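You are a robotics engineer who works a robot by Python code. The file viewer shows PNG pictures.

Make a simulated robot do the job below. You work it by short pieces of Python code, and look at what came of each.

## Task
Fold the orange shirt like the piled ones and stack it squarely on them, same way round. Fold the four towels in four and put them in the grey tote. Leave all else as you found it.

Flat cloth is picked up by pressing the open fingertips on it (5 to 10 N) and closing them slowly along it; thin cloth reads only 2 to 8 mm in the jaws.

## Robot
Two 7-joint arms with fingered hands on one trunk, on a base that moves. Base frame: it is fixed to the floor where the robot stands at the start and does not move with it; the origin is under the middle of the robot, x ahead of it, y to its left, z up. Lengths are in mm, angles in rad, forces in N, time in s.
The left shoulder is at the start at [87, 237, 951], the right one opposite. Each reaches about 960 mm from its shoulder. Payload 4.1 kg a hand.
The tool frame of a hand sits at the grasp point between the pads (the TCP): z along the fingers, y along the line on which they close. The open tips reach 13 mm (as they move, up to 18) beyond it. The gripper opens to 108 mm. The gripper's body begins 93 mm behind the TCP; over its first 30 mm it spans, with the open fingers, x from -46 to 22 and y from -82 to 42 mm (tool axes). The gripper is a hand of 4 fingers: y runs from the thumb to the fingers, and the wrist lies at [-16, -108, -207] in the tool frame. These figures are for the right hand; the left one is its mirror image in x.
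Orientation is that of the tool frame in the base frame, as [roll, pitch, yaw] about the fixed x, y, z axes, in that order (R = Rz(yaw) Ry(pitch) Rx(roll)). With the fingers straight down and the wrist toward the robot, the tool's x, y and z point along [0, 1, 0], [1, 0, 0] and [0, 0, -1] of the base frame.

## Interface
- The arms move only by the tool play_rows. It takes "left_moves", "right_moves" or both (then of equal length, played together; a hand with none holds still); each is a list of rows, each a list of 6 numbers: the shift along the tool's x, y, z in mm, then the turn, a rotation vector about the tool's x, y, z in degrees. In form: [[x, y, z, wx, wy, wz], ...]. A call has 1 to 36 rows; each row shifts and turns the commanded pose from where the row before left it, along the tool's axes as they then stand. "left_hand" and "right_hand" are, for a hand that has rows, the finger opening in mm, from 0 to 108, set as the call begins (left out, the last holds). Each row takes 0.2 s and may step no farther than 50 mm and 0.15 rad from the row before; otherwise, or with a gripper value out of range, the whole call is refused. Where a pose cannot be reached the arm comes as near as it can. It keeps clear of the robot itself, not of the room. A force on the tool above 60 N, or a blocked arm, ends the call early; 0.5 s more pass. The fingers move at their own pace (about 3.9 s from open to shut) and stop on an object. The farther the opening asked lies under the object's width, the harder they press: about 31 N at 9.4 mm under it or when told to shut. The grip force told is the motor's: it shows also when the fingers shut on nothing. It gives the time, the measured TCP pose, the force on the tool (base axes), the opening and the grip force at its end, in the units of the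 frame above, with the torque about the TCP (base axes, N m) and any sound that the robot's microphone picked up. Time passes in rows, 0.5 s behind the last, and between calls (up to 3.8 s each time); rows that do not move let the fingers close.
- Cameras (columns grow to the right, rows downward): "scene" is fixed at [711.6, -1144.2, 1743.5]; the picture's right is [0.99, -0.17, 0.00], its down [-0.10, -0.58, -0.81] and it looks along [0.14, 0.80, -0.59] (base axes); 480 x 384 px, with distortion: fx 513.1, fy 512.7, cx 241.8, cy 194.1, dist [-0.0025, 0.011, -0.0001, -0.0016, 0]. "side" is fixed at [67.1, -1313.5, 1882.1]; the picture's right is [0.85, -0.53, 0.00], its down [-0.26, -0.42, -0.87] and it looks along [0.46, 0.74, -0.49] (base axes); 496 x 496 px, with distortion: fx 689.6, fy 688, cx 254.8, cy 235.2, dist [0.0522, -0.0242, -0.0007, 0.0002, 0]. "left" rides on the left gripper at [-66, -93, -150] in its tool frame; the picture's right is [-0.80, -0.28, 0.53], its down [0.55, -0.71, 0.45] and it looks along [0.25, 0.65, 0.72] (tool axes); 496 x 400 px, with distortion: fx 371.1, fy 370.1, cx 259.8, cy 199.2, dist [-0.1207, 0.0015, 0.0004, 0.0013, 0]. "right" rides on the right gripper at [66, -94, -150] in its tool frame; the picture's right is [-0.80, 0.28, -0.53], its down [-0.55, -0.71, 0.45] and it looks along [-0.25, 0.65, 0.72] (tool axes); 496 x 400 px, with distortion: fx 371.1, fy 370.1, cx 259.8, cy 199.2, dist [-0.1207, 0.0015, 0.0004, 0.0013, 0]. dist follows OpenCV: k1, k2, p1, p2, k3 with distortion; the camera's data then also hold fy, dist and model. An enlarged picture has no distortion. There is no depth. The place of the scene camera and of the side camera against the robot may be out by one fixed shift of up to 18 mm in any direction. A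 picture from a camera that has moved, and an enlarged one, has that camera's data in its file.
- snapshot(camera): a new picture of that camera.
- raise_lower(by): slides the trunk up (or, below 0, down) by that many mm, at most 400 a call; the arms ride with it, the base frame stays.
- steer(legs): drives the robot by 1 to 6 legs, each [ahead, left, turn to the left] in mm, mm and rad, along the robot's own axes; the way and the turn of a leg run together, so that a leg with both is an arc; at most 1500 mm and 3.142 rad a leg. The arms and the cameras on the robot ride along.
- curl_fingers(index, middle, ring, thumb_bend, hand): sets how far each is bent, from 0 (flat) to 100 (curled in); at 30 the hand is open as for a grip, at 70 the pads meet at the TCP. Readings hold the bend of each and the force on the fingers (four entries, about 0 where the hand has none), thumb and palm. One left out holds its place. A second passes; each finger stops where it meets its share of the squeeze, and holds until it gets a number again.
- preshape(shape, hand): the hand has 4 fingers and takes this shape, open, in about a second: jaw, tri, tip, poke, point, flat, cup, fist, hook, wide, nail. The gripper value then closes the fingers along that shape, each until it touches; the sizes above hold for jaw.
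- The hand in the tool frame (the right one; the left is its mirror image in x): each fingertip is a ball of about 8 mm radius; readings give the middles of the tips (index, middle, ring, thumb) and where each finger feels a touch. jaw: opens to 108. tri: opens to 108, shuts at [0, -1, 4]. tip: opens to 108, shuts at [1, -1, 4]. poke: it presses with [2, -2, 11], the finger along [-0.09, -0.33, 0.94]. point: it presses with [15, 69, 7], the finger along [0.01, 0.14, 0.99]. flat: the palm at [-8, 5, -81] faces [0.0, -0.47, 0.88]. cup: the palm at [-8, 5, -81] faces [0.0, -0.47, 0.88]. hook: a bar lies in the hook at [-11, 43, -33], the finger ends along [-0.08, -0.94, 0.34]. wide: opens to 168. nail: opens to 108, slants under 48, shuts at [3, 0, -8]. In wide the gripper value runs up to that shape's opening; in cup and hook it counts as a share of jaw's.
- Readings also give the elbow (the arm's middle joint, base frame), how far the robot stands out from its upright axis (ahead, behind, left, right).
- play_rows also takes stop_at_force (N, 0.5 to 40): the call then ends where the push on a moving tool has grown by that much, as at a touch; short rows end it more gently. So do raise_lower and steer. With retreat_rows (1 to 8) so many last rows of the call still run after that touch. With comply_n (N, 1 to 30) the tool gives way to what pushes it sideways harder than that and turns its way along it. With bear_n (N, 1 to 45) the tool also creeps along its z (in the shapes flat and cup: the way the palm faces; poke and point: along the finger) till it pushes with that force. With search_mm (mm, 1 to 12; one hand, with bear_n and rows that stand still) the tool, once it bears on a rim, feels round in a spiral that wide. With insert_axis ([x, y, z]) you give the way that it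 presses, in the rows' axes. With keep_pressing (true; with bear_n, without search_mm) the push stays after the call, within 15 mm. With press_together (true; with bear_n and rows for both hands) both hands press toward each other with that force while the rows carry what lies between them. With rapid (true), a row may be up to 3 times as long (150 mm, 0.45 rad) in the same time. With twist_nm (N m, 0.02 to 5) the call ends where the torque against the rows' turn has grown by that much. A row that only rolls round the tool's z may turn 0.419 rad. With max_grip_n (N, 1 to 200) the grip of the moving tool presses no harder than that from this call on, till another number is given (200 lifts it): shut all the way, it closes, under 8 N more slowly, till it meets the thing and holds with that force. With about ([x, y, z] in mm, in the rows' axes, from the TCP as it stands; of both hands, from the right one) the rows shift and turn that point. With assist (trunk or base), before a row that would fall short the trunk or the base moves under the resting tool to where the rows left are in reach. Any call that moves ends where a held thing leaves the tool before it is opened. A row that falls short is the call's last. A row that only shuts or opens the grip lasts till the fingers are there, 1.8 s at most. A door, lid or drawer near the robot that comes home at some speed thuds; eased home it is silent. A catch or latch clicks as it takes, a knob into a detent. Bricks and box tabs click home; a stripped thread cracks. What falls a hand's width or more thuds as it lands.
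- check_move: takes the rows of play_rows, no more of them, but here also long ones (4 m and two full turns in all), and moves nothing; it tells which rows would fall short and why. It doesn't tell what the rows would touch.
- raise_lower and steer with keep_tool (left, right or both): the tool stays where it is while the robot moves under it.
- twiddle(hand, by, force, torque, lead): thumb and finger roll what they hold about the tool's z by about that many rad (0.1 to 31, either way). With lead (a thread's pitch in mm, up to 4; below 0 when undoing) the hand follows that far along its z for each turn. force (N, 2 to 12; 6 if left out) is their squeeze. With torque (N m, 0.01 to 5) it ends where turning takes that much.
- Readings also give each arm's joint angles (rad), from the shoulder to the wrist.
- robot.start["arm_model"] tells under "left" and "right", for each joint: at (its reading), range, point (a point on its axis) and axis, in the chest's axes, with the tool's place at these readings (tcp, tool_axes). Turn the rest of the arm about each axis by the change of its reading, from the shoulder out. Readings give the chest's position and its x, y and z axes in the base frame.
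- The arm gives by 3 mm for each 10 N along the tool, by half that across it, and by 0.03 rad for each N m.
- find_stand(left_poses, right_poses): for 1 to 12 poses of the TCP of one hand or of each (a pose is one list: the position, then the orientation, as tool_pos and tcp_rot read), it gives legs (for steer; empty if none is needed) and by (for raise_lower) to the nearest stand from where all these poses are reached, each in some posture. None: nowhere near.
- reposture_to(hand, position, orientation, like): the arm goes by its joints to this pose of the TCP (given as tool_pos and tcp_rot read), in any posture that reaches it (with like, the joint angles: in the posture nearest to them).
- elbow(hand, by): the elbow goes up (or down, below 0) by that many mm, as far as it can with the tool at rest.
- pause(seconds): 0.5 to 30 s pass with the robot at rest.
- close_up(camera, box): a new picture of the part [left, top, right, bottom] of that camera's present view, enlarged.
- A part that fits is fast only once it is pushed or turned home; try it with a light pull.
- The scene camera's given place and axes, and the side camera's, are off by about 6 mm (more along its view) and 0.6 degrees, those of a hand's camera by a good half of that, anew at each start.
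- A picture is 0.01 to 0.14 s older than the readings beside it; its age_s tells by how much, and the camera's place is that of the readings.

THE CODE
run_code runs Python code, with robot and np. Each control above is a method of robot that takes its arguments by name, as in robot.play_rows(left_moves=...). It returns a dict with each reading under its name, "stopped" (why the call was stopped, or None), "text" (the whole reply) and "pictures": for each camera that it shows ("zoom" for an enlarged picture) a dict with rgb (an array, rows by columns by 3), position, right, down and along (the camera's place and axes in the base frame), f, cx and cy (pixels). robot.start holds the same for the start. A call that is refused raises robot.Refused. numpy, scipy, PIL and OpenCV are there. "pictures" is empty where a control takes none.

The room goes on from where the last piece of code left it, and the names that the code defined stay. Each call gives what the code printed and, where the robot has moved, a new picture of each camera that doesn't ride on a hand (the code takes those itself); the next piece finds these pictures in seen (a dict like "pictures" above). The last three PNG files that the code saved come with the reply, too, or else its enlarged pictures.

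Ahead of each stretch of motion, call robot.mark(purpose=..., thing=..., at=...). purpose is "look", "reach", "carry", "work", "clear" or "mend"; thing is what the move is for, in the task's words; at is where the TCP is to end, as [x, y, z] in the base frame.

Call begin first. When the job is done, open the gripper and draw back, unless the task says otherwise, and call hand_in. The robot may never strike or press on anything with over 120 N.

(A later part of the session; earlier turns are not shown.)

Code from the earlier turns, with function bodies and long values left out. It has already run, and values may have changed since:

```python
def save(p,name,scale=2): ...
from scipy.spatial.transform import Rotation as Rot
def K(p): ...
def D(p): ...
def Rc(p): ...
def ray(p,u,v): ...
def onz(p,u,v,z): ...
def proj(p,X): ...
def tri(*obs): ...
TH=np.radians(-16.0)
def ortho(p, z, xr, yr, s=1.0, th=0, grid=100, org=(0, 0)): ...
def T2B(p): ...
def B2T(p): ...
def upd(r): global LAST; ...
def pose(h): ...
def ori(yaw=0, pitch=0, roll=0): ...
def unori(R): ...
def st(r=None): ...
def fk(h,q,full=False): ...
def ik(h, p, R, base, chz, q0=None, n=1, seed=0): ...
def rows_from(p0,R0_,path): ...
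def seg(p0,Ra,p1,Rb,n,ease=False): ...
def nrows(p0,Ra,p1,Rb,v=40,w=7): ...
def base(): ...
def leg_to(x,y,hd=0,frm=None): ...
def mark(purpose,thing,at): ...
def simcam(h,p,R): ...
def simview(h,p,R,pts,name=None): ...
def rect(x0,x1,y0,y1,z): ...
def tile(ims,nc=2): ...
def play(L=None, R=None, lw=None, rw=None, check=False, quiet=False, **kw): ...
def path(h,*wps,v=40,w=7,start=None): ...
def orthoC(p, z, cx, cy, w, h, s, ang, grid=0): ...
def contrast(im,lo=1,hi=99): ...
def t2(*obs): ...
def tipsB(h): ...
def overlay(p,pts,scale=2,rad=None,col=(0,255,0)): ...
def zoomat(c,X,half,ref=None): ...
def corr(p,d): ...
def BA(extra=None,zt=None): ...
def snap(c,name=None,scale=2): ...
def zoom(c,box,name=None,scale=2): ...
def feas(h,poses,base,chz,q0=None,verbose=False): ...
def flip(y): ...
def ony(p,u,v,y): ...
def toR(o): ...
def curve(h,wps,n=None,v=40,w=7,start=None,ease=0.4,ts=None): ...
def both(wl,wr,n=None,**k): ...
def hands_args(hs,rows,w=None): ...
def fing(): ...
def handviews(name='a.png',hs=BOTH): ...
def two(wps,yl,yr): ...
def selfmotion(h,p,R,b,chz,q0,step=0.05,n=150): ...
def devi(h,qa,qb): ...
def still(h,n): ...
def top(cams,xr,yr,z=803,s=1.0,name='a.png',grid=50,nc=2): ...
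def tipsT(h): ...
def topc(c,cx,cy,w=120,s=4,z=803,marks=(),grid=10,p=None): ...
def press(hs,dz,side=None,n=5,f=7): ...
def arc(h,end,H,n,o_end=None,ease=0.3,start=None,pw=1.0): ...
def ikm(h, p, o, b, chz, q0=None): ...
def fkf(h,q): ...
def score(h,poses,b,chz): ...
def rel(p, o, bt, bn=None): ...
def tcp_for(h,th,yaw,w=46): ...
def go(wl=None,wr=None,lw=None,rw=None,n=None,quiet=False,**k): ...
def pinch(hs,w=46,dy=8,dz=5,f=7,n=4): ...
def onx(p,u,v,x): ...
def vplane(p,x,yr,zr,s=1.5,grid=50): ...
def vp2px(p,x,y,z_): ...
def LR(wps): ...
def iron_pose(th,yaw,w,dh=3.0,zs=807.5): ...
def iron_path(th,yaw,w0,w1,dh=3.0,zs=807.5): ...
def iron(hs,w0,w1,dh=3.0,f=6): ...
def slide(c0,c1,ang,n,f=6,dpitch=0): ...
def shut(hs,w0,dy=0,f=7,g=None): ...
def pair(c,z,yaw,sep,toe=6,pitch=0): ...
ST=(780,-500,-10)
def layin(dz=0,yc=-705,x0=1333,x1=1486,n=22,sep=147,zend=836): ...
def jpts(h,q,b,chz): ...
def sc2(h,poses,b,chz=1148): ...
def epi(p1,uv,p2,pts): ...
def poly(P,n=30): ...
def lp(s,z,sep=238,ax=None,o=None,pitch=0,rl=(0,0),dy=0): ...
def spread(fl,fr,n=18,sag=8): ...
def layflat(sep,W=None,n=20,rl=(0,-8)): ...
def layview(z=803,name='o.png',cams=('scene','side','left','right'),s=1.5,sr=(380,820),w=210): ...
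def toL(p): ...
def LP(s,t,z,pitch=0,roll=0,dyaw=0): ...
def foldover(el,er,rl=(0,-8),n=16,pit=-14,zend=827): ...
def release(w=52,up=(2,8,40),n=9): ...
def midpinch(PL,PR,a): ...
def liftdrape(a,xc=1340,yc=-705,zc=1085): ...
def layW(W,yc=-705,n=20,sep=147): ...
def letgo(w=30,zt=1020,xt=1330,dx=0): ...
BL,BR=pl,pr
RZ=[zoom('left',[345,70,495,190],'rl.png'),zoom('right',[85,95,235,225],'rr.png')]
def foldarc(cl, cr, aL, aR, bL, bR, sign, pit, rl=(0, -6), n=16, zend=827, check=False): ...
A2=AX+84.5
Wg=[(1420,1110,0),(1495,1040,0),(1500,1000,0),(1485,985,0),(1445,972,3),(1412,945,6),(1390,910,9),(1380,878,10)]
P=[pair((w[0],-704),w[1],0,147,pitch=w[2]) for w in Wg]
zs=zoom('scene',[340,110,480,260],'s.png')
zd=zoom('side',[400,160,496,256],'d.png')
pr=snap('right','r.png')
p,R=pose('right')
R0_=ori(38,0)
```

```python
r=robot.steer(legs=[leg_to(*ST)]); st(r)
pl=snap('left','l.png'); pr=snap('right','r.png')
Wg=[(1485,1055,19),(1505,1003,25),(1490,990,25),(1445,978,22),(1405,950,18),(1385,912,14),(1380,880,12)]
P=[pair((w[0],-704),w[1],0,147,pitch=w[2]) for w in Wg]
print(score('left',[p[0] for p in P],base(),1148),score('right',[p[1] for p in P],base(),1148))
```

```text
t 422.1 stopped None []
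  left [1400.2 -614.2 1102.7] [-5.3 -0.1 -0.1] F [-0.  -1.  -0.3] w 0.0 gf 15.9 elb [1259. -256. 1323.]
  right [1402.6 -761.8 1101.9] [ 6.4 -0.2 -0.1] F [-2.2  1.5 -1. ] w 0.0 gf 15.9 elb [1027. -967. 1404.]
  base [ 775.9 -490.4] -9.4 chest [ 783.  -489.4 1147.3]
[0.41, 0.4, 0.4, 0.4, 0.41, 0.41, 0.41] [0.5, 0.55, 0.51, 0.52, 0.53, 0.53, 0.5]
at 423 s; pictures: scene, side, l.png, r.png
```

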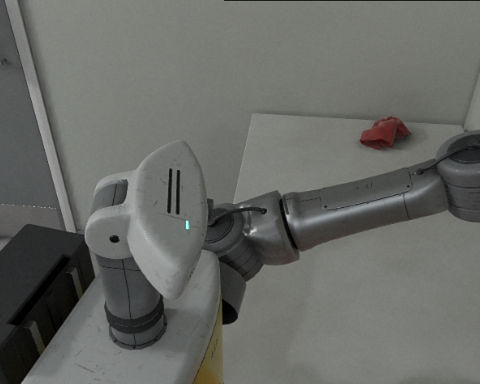

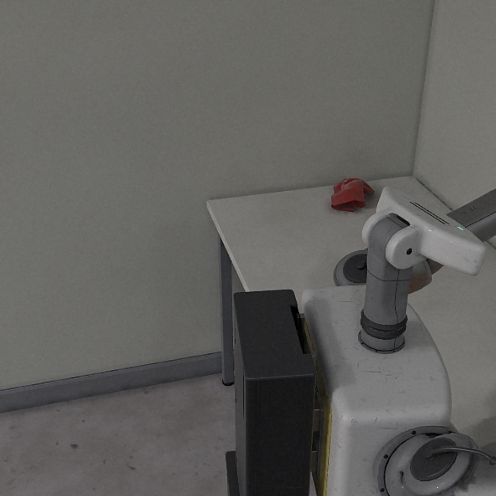

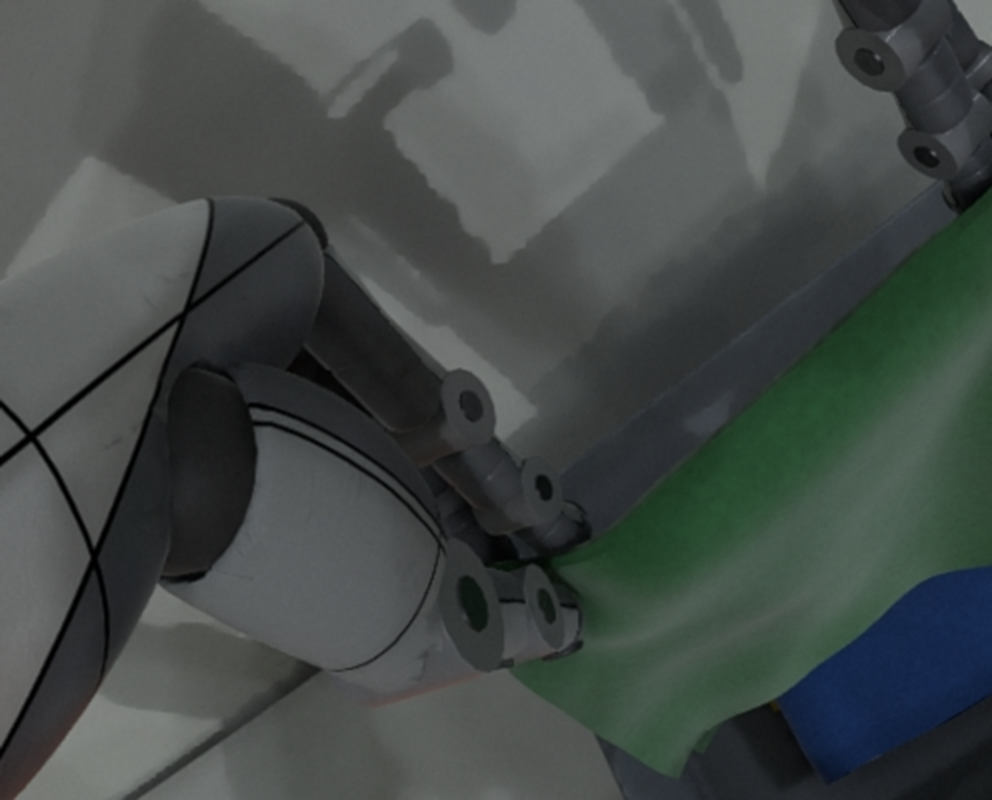

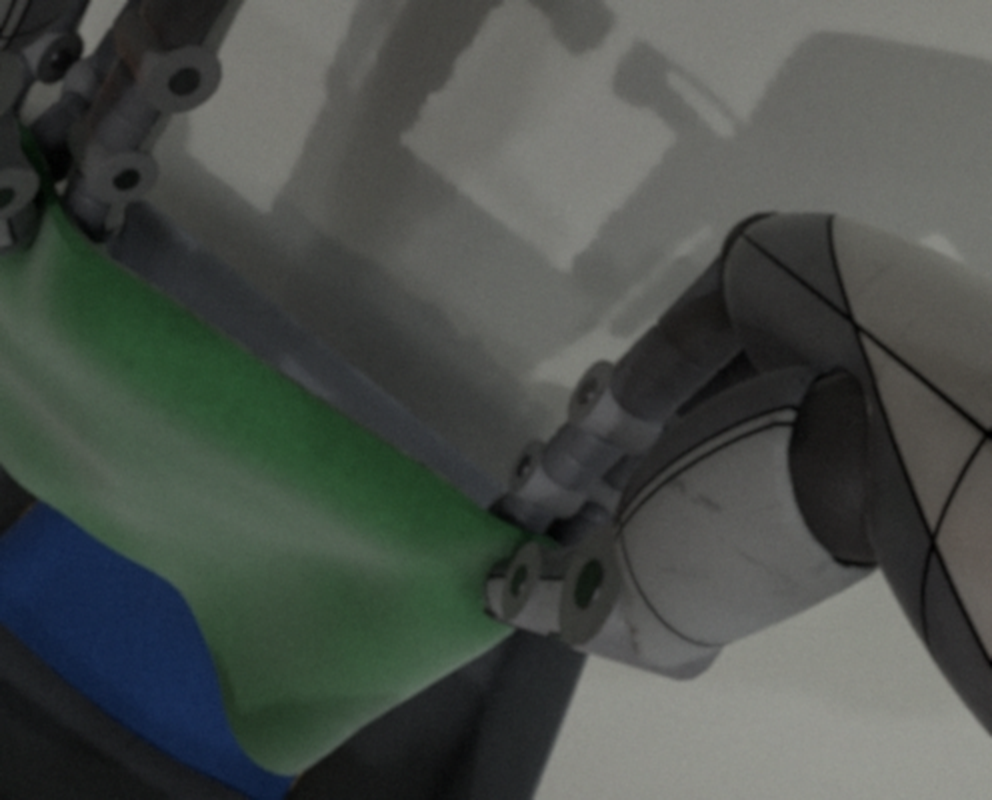

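```python
print('blue near-left',t2((pl,830,783),(BL,680,648),(BR,37,388)))
layW([(1470,1070,16),(1505,1020,25)],yc=-704,n=8)
pl=snap('left','l.png'); pr=snap('right','r.png')
```

```text
blue near-left (array([1354.8, -609.4,  839.2]), [1.6, 2.3, 3.8])
t 424.9 stopped None []
  left [1504.  -630.5 1020.3] [-6.4 24.9  0.2] F [ 1.3 -0.4  0.9] w 0.0 gf 15.5 elb [1277. -280. 1274.]
  right [1504.5 -777.2 1020.8] [ 6.  24.7  0.1] F [-2.1  0.4 -1.4] w 0.0 gf 16.2 elb [1079. -979. 1329.]
  base [ 775.9 -490.3] -9.4 chest [ 783.  -489.5 1147.3]
at 426 s; pictures: scene, side, l.png, r.png
```

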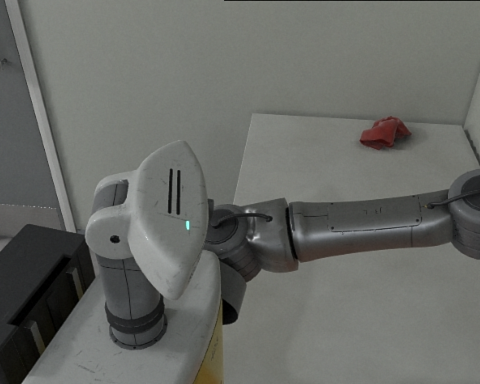

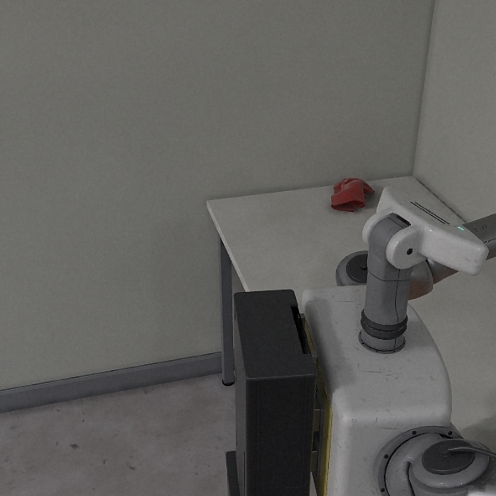

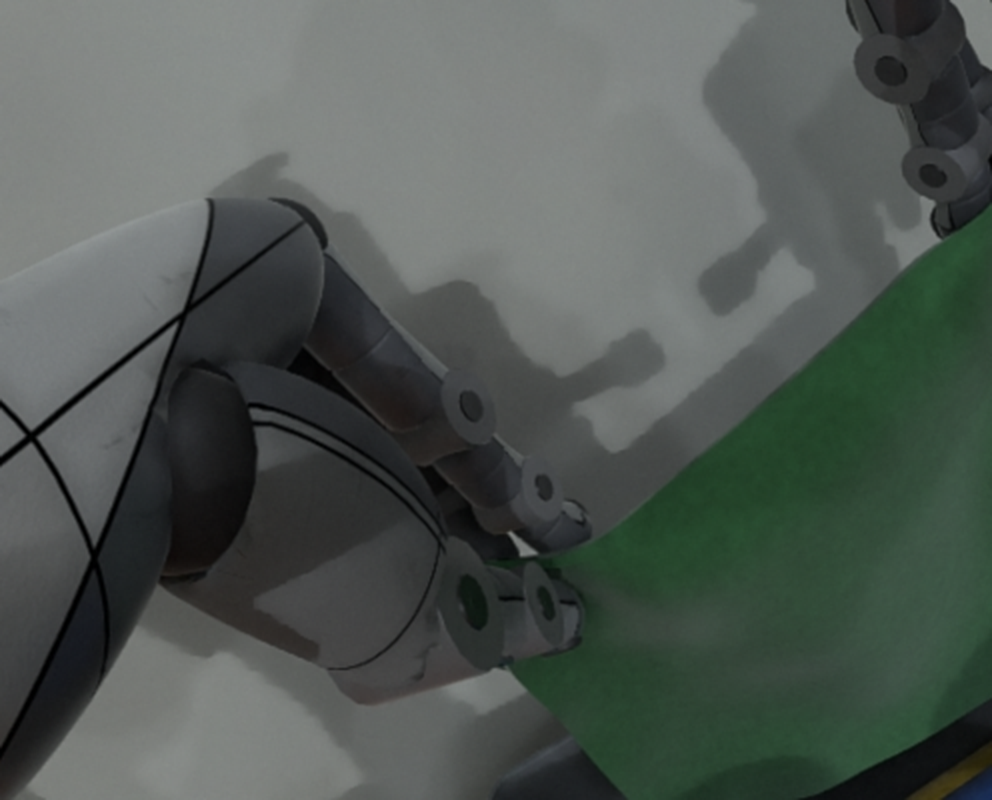

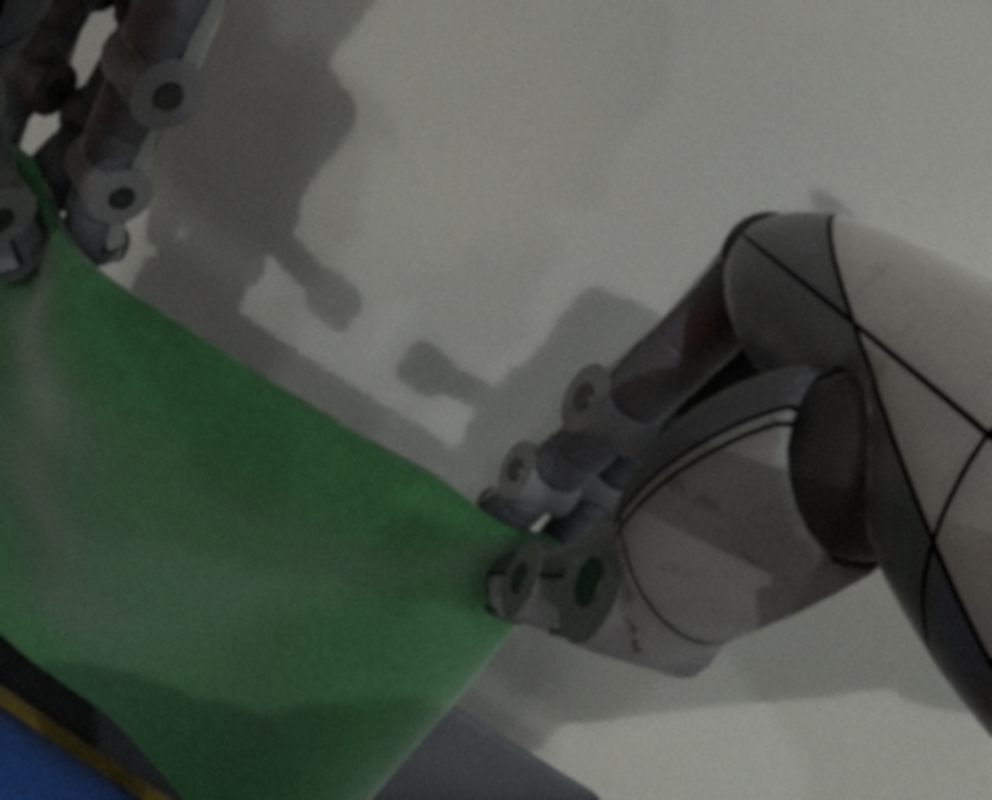

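```python
for nm,p_,uv,z in[('greenL',pl,(830,798),892),('greenL',pl,(990,700),892),('greenR',pr,(2,637),892),('greenR',pr,(175,798),892),('tube',pr,(372,798),915),('yel',pl,(950,762),825),('blue',pl,(975,782),855)]:
    print(nm,B2T(onz(p_,uv[0]/2,uv[1]/2,z)).round())
```

```text
greenL [1487. -650.  892.]
greenL [1485. -706.  892.]
greenR [1489. -673.  892.]
greenR [1477. -744.  892.]
tube [1496. -794.  915.]
yel [1513. -687.  825.]
blue [1486. -689.  855.]
at 426 s; pictures: none, as the robot has not moved
```

```python
layW([(1504,999,25),(1488,986,25),(1445,975,22),(1406,948,18),(1386,911,14),(1381,878,12)],yc=-704,n=15)
handviews('a.png')
pl=snap('left'); pr=snap('right')
tile([ortho(p,865,(1280,1580),(-900,-530),1.8,TH,50) for p in(pl,pr)]).save('o.png')
```

```text
t 429.4 stopped None []
  left [1381.5 -632.   877.6] [-5.5 12.  -0.4] F [ 2.  -1.4  2. ] w 0.0 gf 16.2 elb [1289. -304. 1205.]
  right [1381.8 -778.4  876.7] [ 6.  12.6  0.2] F [-3.6  0.2  0.2] w 0.0 gf 15.1 elb [ 1073. -1010.  1274.]
  base [ 775.9 -490.3] -9.4 chest [ 782.4 -490.  1146.9]
at 430 s; pictures: scene, side, a.png, o.png
```

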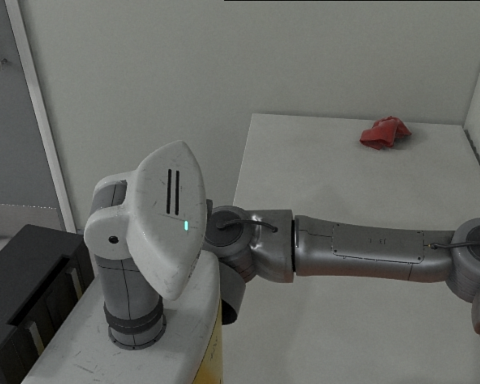

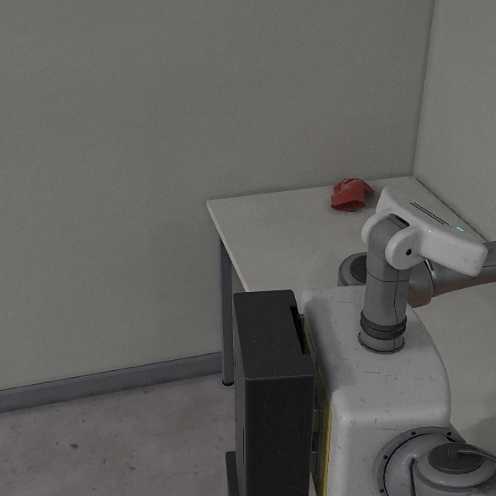

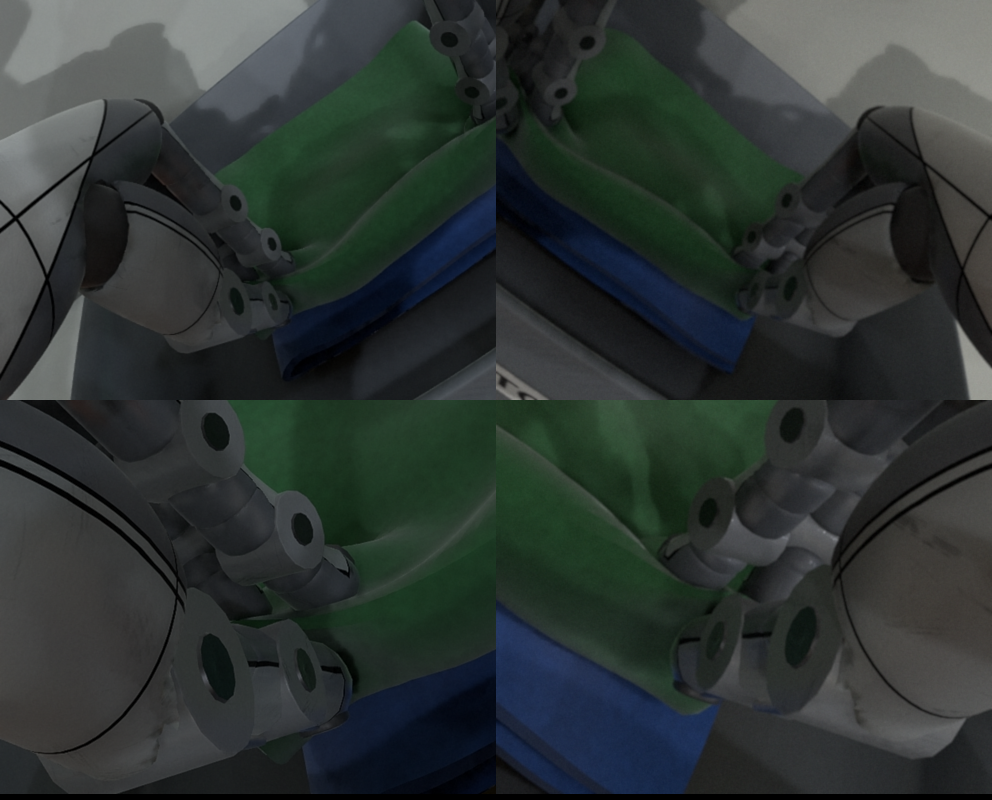

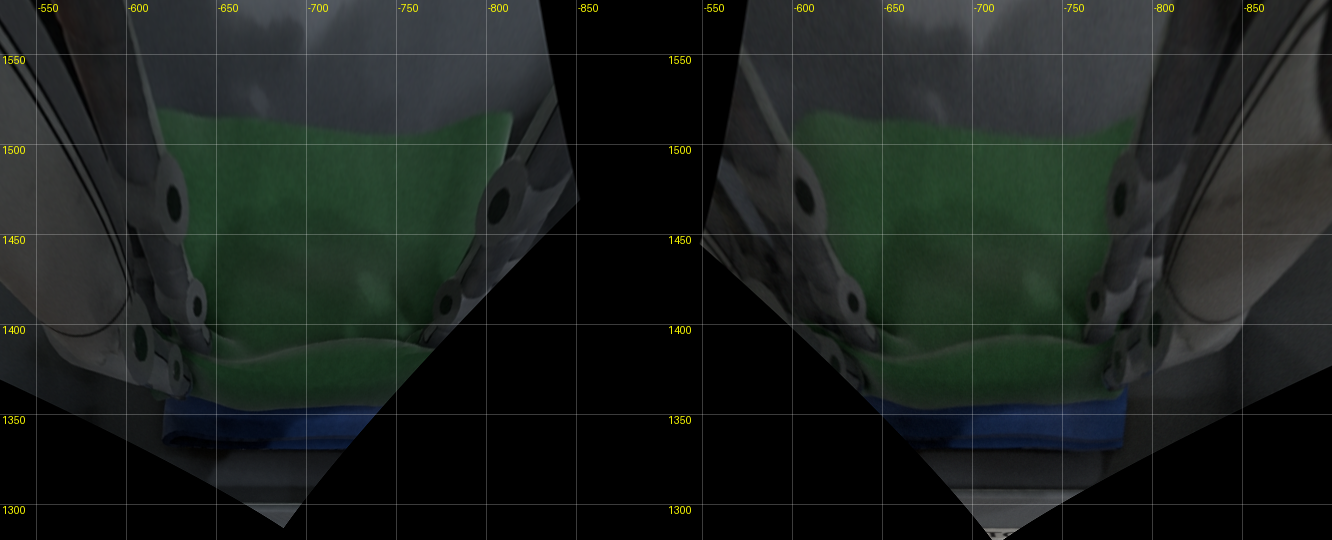

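```python
layW([(1374,884,15),(1366,885,17)],yc=-704,n=3)
letgo(w=30,zt=1030,xt=1315,dx=-3)
pl=snap('left','l.png'); pr=snap('right','r.png')
tile([ortho(p,872,(1280,1580),(-900,-530),1.8,TH,50) for p in(pl,pr)]).save('o.png')
```

```text
t 430.7 stopped None []
  left [1366.5 -630.1  885.3] [-6.  17.   0.1] F [0.9 0.9 0.6] w 0.0 gf 16.0 elb [1287. -312. 1210.]
  right [1366.5 -777.   885. ] [ 5.8 16.6 -0.1] F [-2.3 -0.8 -0.4] w 0.0 gf 16.4 elb [ 1058. -1026.  1264.]
  base [ 775.9 -490.3] -9.4 chest [ 782.7 -490.  1146.8]
t 434.2 stopped None []
  left [1314.1 -625.5 1029.4] [-6.   0.3  0.4] F [1.6 0.2 0.2] w 31.4 gf 0.1 elb [1269. -277. 1299.]
  right [1315.1 -782.  1030. ] [ 6.1  0.3 -0.2] F [-1.6  0.7 -0.4] w 31.1 gf 0.1 elb [  987. -1013.  1383.]
  base [ 775.9 -490.3] -9.4 chest [ 782.2 -490.  1147.1]
at 434 s; pictures: scene, side, l.png, r.png, o.png
```

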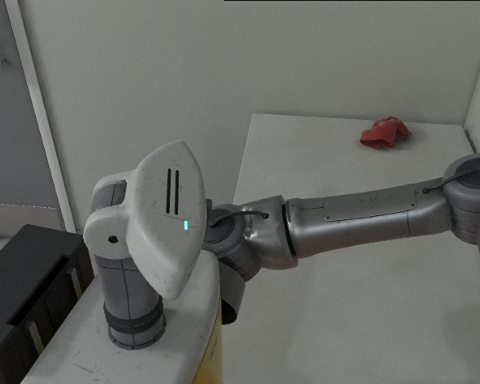

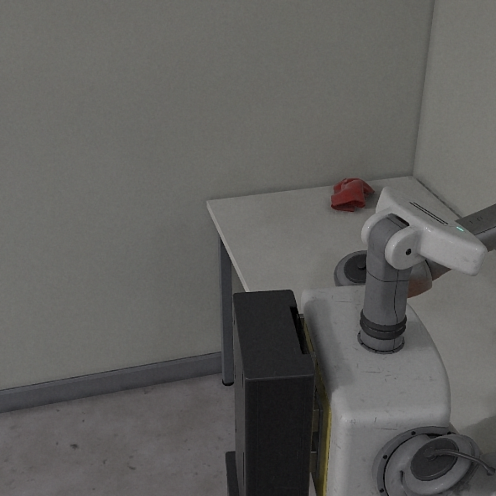

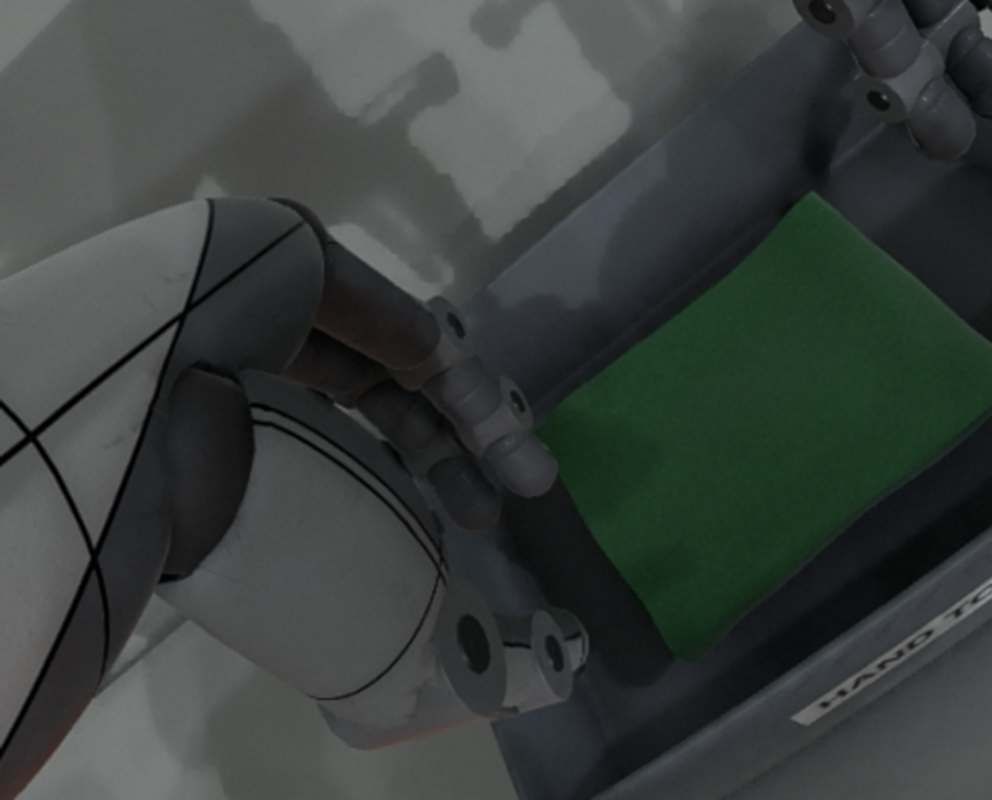

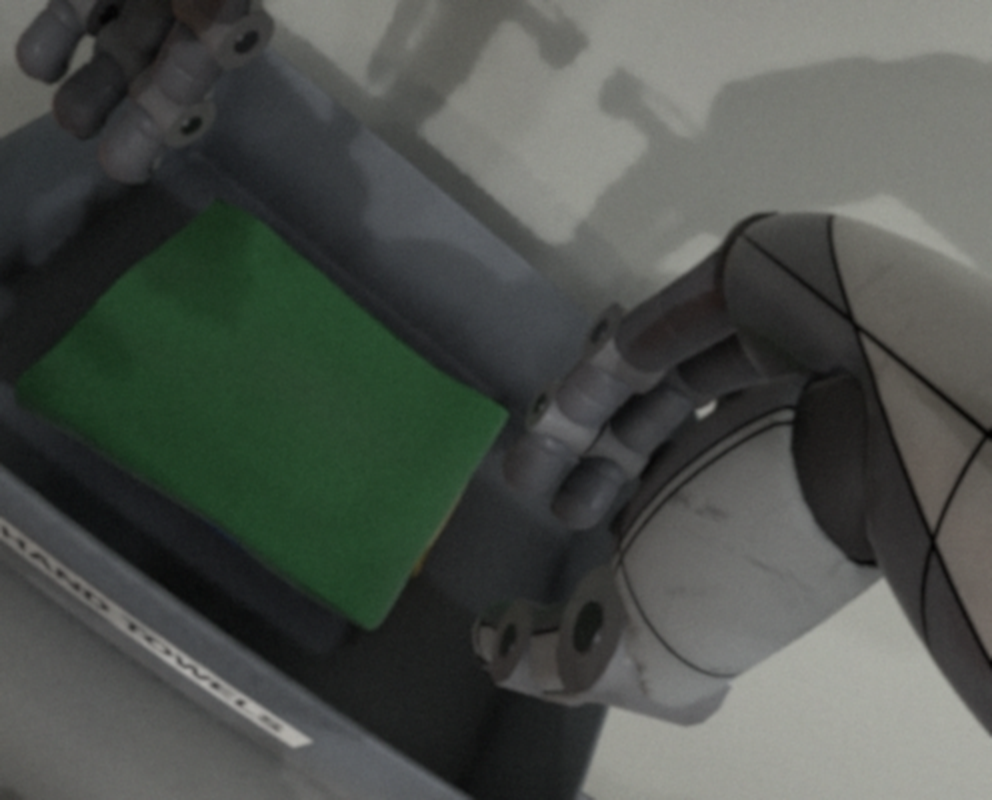

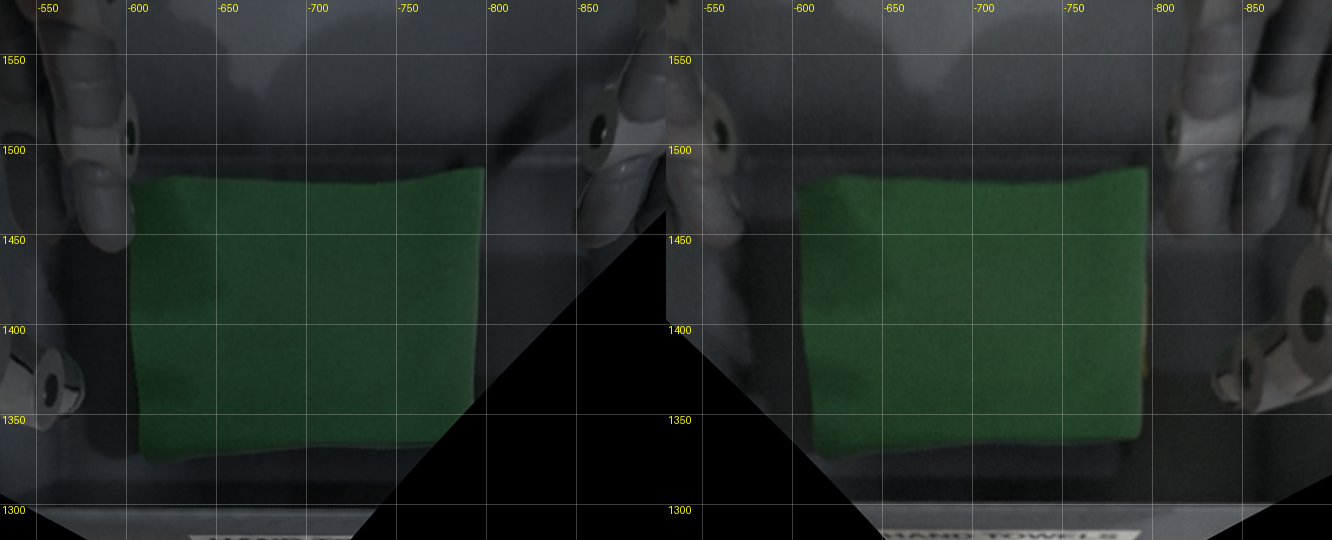

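```python
GL,GR=pl,pr
zr1=zoom('scene',[350,105,420,161],'r1.png'); zr2=zoom('side',[320,165,385,230],'r2.png')
print('G',t2((RZ[0],50,320),(RZ[1],516,68)))
print('tip',t2((RZ[0],866,277),(RZ[1],707,702)))
print('H',B2T(onz(RZ[0],856/2,462/2,803)).round())
ortho(RZ[0],804,(1180,1480),(620,960),2.5,TH,20).save('o.png')
```

```text
G (array([1384.3,  896.6,  808.5]), [0.4, 0.4])
tip (array([1345. ,  653.8,  842.4]), [0.9, 0.9])
H [1314.  655.  803.]
at 434 s; pictures: r1.png, r2.png, o.png
```

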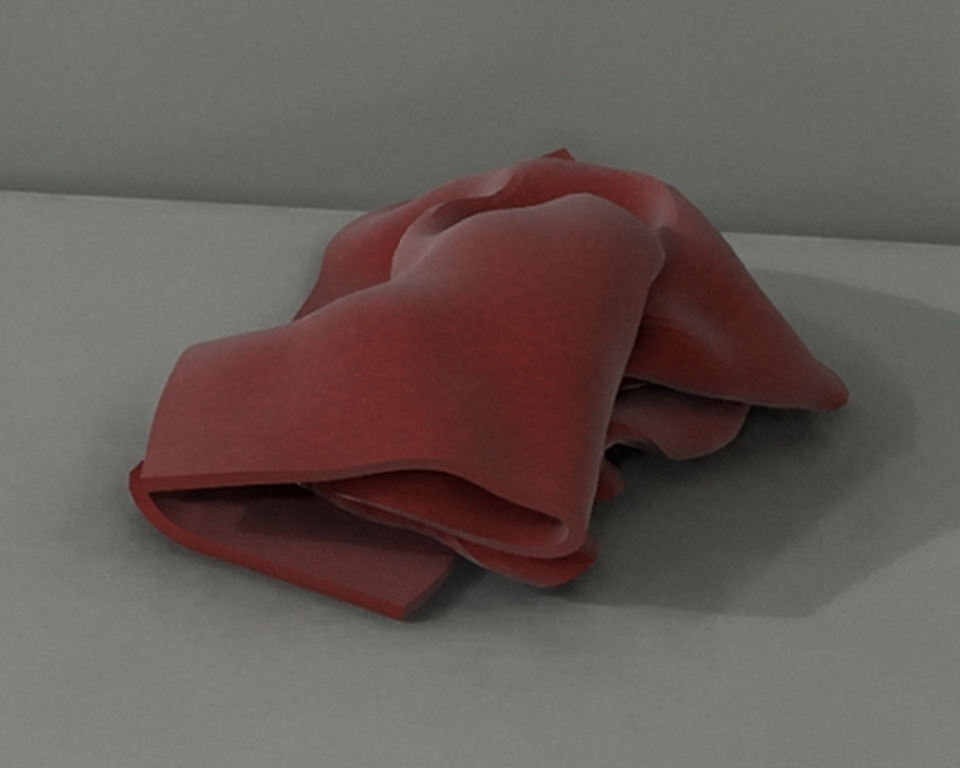

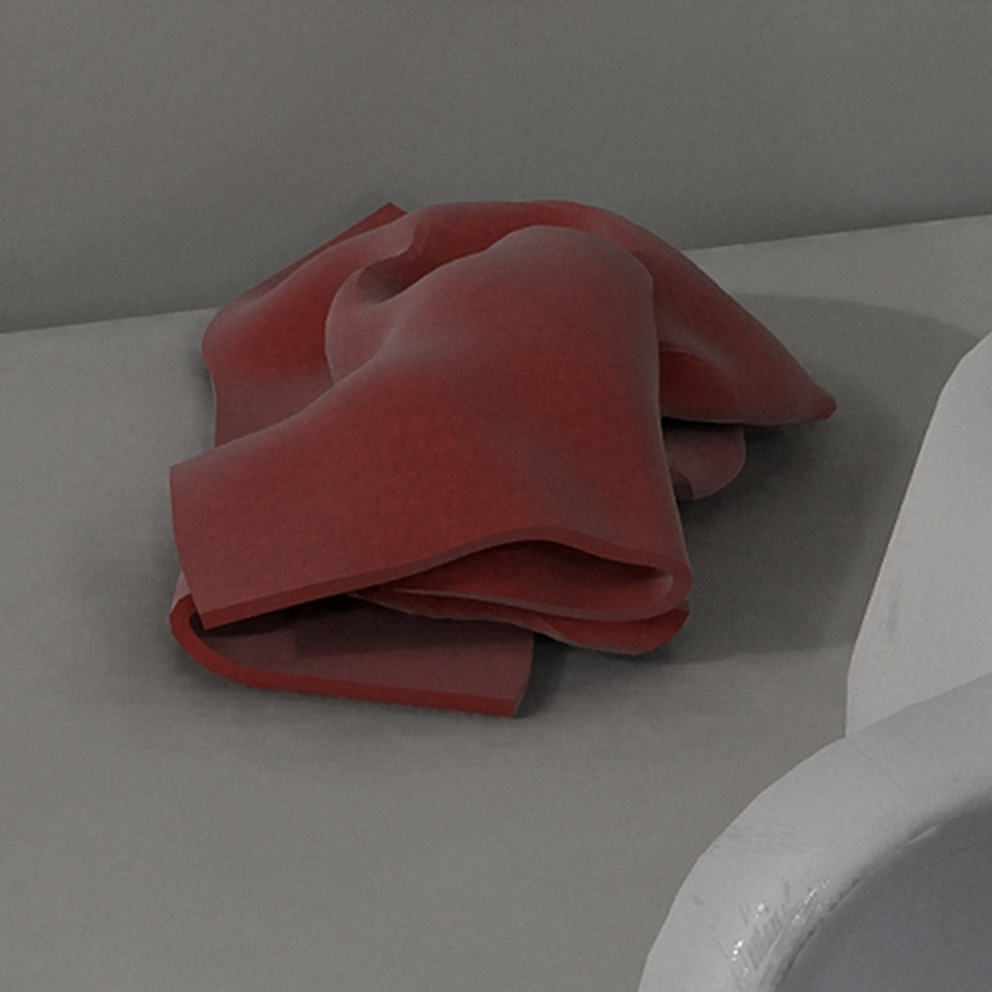

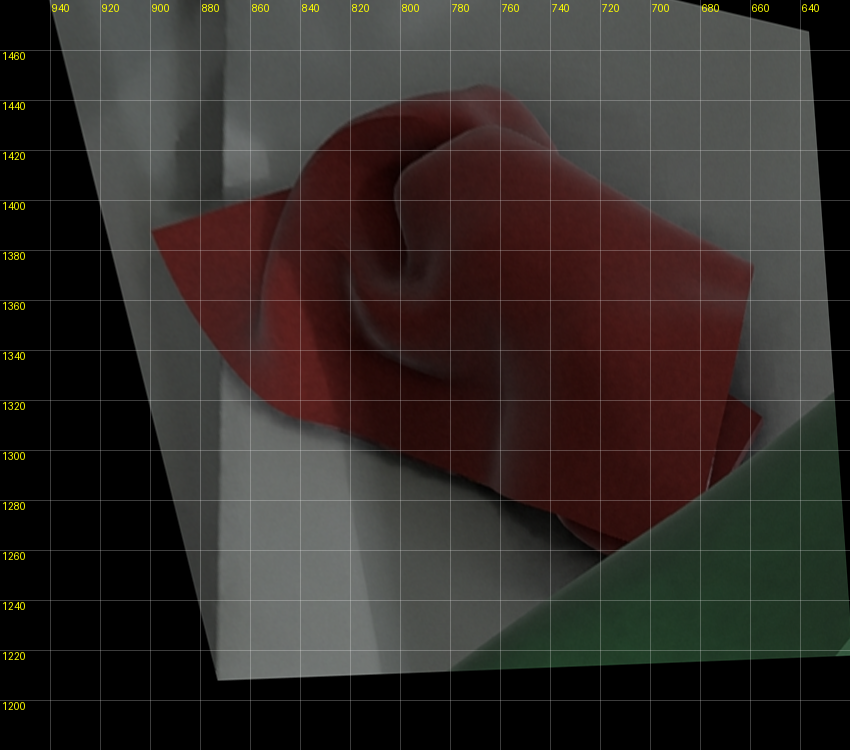

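```python
ed=poly([(203,612),(180,550),(172,470),(215,447),(215,390),(203,345),(222,310)])
for uv in[(620,628),(505,597),(412,566),(300,530),(215,503),(150,488)]: print(uv,epi(RZ[0],uv,zr2,ed))
print('K',t2((zr1,143,470),(zr2,203,614)))
for hd in(45,55):
  for bx in(770,800):
    for by in(200,240,280):
        S=(bx,by,hd); r_=sc2('right',[((1300,750,930),(68,0)),((1312,785,816),(68,0))],S)
        pk=rel((1144+20,177+240,1010),(-10,0,-50),(583,280,-10),S) 
        l=sc2('left',[(np.array([bx,by,0])+Rot.from_euler('z',hd,degrees=True).apply([520,150,1010]),(hd+10,0,-45))],S)
        print(S,[x[0] for x in r_],l)
```

```text
(620, 628) (0.1, array([1246. ,  699.4,  833. ]))
(505, 597) (0.0, array([1255.6,  728.3,  833.6]))
(412, 566) (0.0, array([1272.3,  757. ,  823.6]))
(300, 530) (0.0, array([1292.8,  794.6,  812.6]))
(215, 503) (0.0, array([1299.6,  819.7,  818.6]))
(150, 488) (0.0, array([1311.8,  845.2,  810.6]))
K (array([1246.6,  686.2,  823.5]), [1.3, 1.3])
(770, 200, 45) [0.35, 0.23] [(0.25, [534, 776, 1062], 1.21)]
(770, 240, 45) [0.42, 0.36] [(0.25, [534, 816, 1062], 1.21)]
(770, 280, 45) [0.45, 0.41] [(0.25, [534, 856, 1062], 1.21)]
(800, 200, 45) [0.42, 0.34] [(0.25, [564, 776, 1062], 1.21)]
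(800, 240, 45) [0.47, 0.41] [(0.25, [564, 816, 1062], 1.21)]
(800, 280, 45) [0.52, 0.47] [(0.25, [564, 856, 1062], 1.21)]
(770, 200, 55) [0.44, 0.41] [(0.25, [438, 726, 1062], 1.21)]
(770, 240, 55) [0.5, 0.45] [(0.25, [438, 766, 1062], 1.21)]
(770, 280, 55) [0.56, 0.5] [(0.25, [438, 806, 1062], 1.21)]
(800, 200, 55) [0.51, 0.45] [(0.25, [468, 726, 1062], 1.21)]
(800, 240, 55) [0.57, 0.52] [(0.25, [468, 766, 1062], 1.21)]
(800, 280, 55) [0.62, 0.58] [(0.25, [468, 806, 1062], 1.21)]
at 434 s; pictures: none, as the robot has not moved
```

```python
THING='red towel'; S4=(790,230,53)
def Srel(S,x,y,z): return np.array([S[0],S[1],0])+Rot.from_euler('z',S[2],degrees=True).apply([x,y,z])
def sweep(leg,pts,b=None):
    b=base() if b is None else b; out=[]
    for u in np.linspace(0.001,1,21):
        t=leg[2]*u; V=np.array([[np.sin(t),-(1-np.cos(t))],[1-np.cos(t),np.sin(t)]])/t; d=V@np.array(leg[:2])*u
        c=Srel(b,d[0],d[1],0); out.append([Srel((c[0],c[1],b[2]+np.degrees(t)),*q,0)[:2] for q in pts])
    out=np.array(out); return out.max(0).round()
print(sweep(leg_to(*S4),[(0,0),(-100,-90),(700,-100),(330,520),(400,-520)]))
hr=rel((1262,700,960),(63,0),S4); hl=rel(Srel(S4,520,130,1060),(53,0,-20),S4)
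print(hl[0],unori(hl[1]),hr[0],unori(hr[1]))
c=robot.check_move(left_moves=rows_from(*pose('left'),curve('left',[hl],n=8)),right_moves=rows_from(*pose('right'),curve('right',[hr],n=8))); print(c['text'][:200])
```

```text
[[ 884.  230.]
 [ 838.   96.]
 [1579.  729.]
 [1187.  806.]
 [1495.  237.]]
[1310.18874409 -447.36660349 1060.        ] [ -9.4  -0.  -20. ] [1410.9628512 -691.2996628  960.       ] [ 0.6 -0.   0. ]
every row is in reach
left fingertips at the last pose, as now bent (base frame): [[1153.0, -810.0, 1059.0], [1161.0, -794.0, 1053.0], [1169.0, -778.0, 1050.0], [1115.0, -781.0, 1057.0]]
right fingert
at 434 s; pictures: scene, side
```

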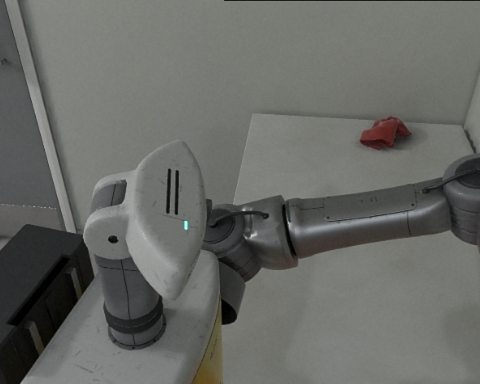

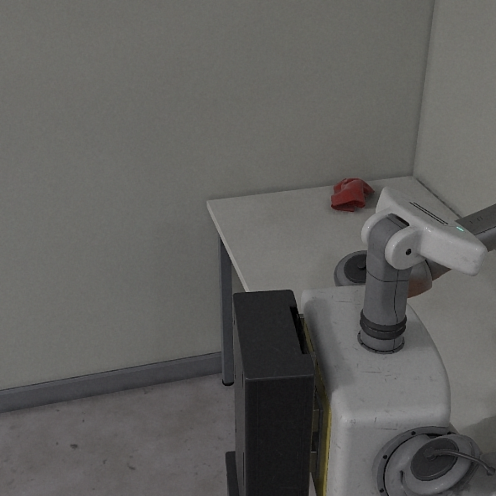

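```python
def legs_via(*Ss):
    b=base(); out=[]
    for S in Ss:
        a=np.radians(b[2]); d=np.array([S[0]-b[0],S[1]-b[1]]); d=np.array([[np.cos(a),np.sin(a)],[-np.sin(a),np.cos(a)]])@d; t=np.radians(S[2]-b[2])
        if abs(t)>1e-4: d=np.linalg.solve(np.array([[np.sin(t),-(1-np.cos(t))],[1-np.cos(t),np.sin(t)]])/t,d)
        out.append([float(d[0]),float(d[1]),float(t)]); b=S
    return out
mark('reach',THING,(1262,700,960))
go([hl],[hr],lw=60,rw=44,n=8)
r=robot.steer(legs=legs_via((778,-130,22),S4)); st(r)
pr=snap('right','r.png'); pl=snap('left','l.png'); topc('right',1320,790,220,4,z=806,p=pr,grid=20).save('o.png')
```

```text
t 437.0 stopped None []
  left [1310.9 -447.  1059.6] [ -9.4  -0.3 -20.3] F [ 0.4 -0.2 -1.2] w 59.9 gf 0.1 elb [1172.  -14. 1270.]
  right [1410.  -690.8  959.8] [ 0.8 -0.1 -0.2] F [-1.9 -0.3  0. ] w 43.7 gf 0.1 elb [1115. -912. 1356.]
  base [ 775.9 -490.3] -9.4 chest [ 782.7 -488.1 1147.3]
t 445.3 stopped stopped in leg 2: the robot was blocked (the scanner: something stands in the base's way); the commanded pose is now the measured one []
  left [1129.6  514.9 1059.7] [ 39.7  -0.3 -20.2] F [-0.4  1.  -1.1] w 59.9 gf 0.1 elb [ 713.  693. 1270.]
  right [1378.7  430.4  960.1] [49.8 -0.1 -0.2] F [ 0.2 -2.  -1.8] w 43.7 gf 0.0 elb [1352.   62. 1356.]
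  base [808.9  84.4] 39.6 chest [ 814.4   89.1 1147.4]
at 445 s; pictures: scene, side, r.png, l.png, o.png
```

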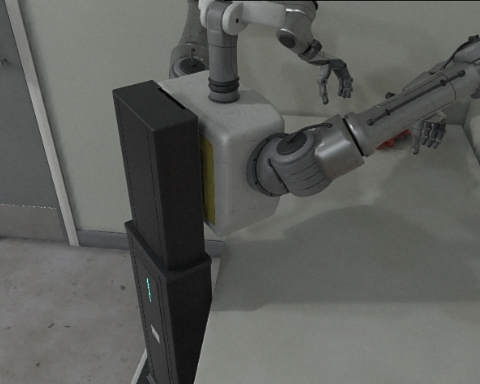

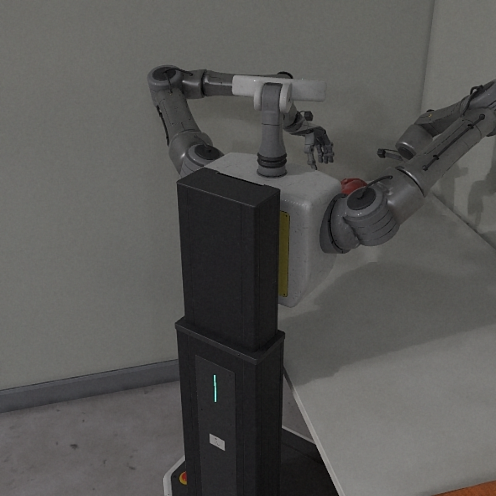

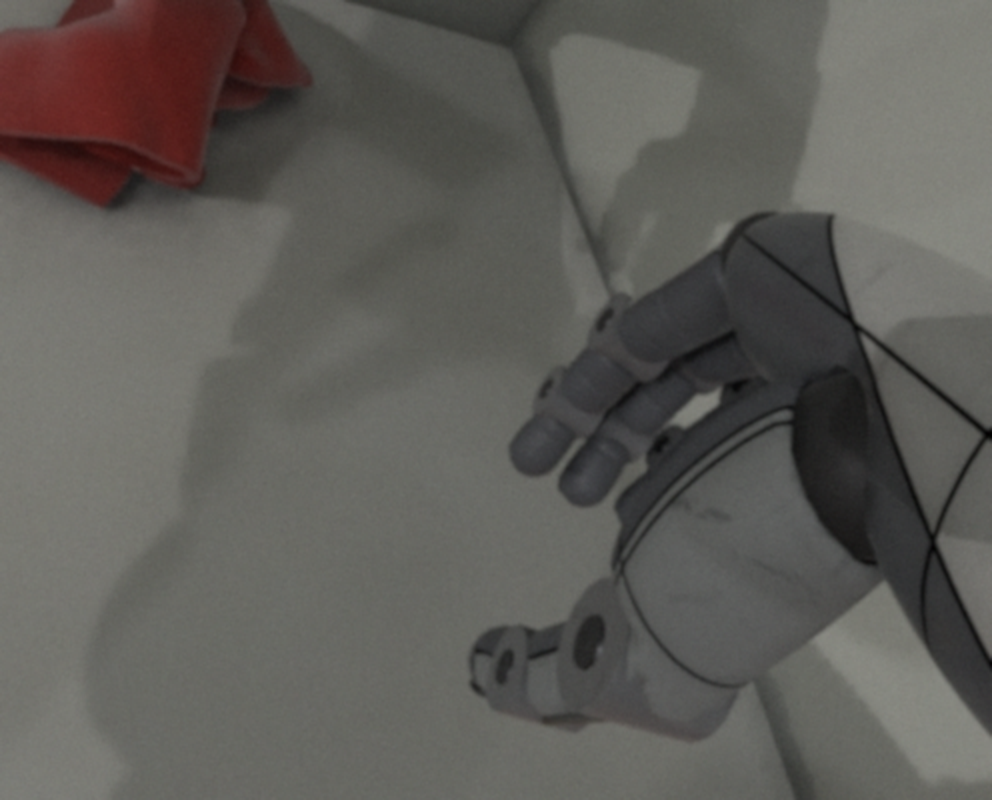

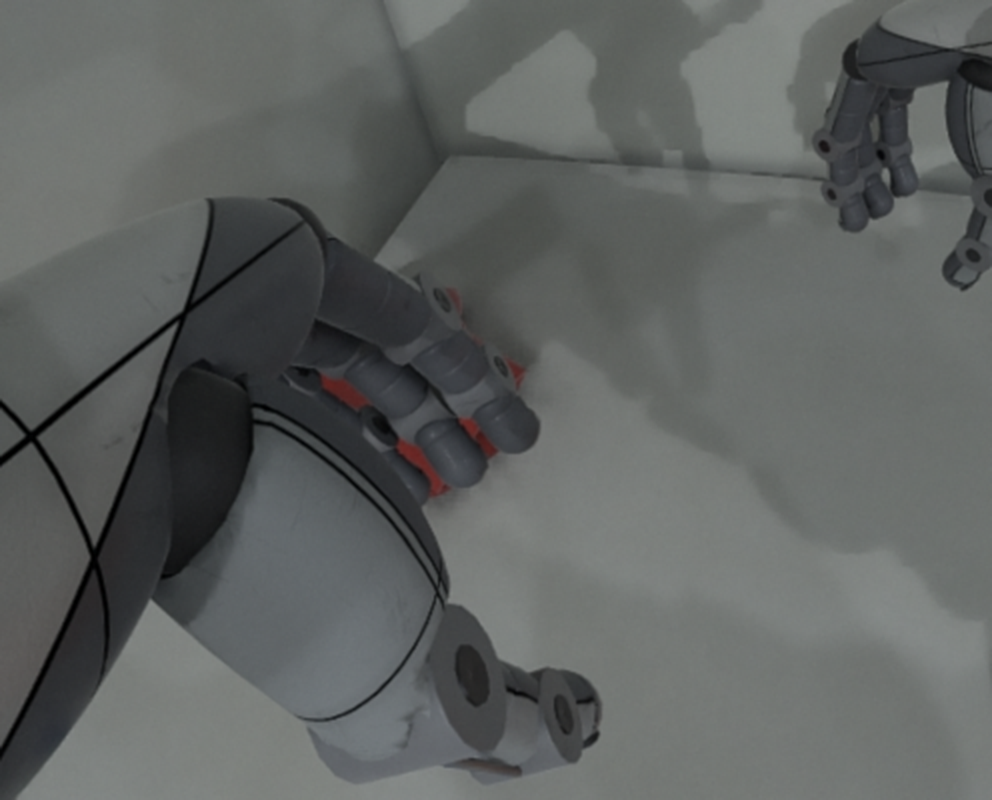

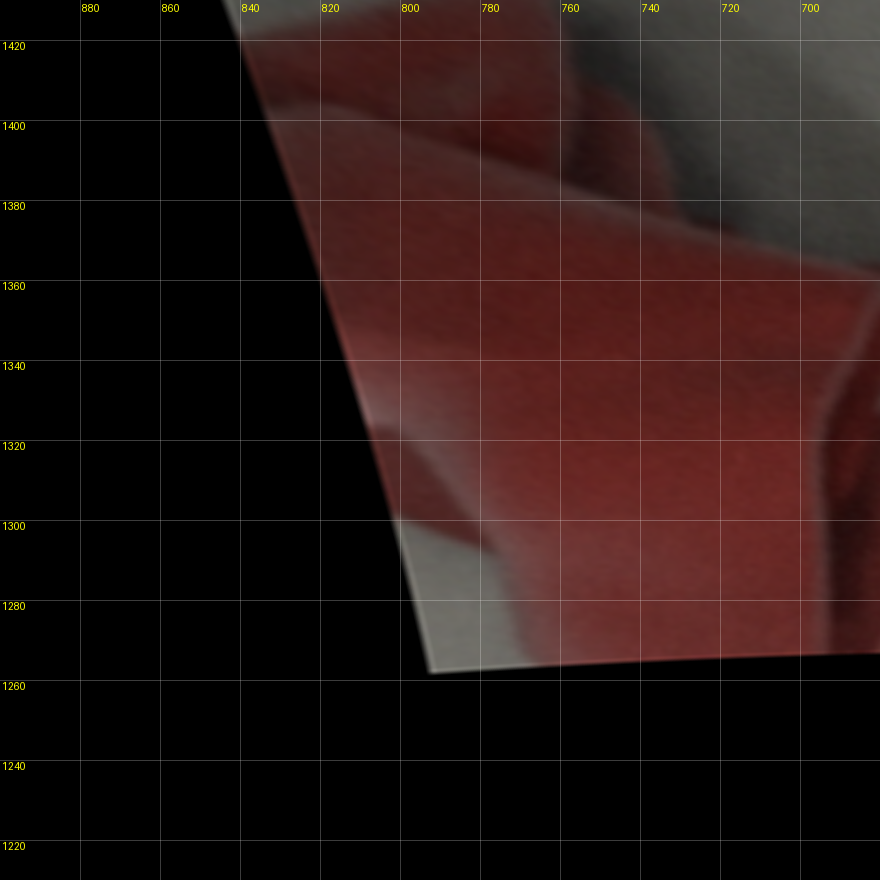

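```python
print(r['text'][:600])
ps=zoom('scene',[110,190,250,330],'s.png'); pd=zoom('side',[160,290,320,450],'d.png')
```

```text
time: 445.3
left_tool_pos: [1227.8, 183.6, 1059.7]
left_tcp_rot: [-3.136, 0.353, 1.986]
left_contact_force: [-0.1, 1.1, -1.1]
left_ft_torque: [-0.1, -0.11, -0.06]
left_gripper_width: 59.9
left_finger_force: 0.1
left_shape: jaw
left_bend: [48.0, 48.0, 48.0, 48.0]
left_finger forces: [0.0, 0.1, 0.0, 0.0, 0.1, 0.0]
left_fingertips: [[-9.2, 38.0, 3.4], [9.6, 38.1, 4.7], [26.6, 37.8, -0.7], [4.1, -37.0, 2.4]]
left_joint angles: [1.559, 1.34, -1.199, 2.194, -1.796, 1.091, -1.684]
left_elbow: [876.0, 470.0, 1270.0]
right_tool_pos: [1443.9, 33.7, 960.1]
right_tcp_rot: [-3.14, 0.004, 2.161]
right_conta
at 445 s; pictures: s.png, d.png
```

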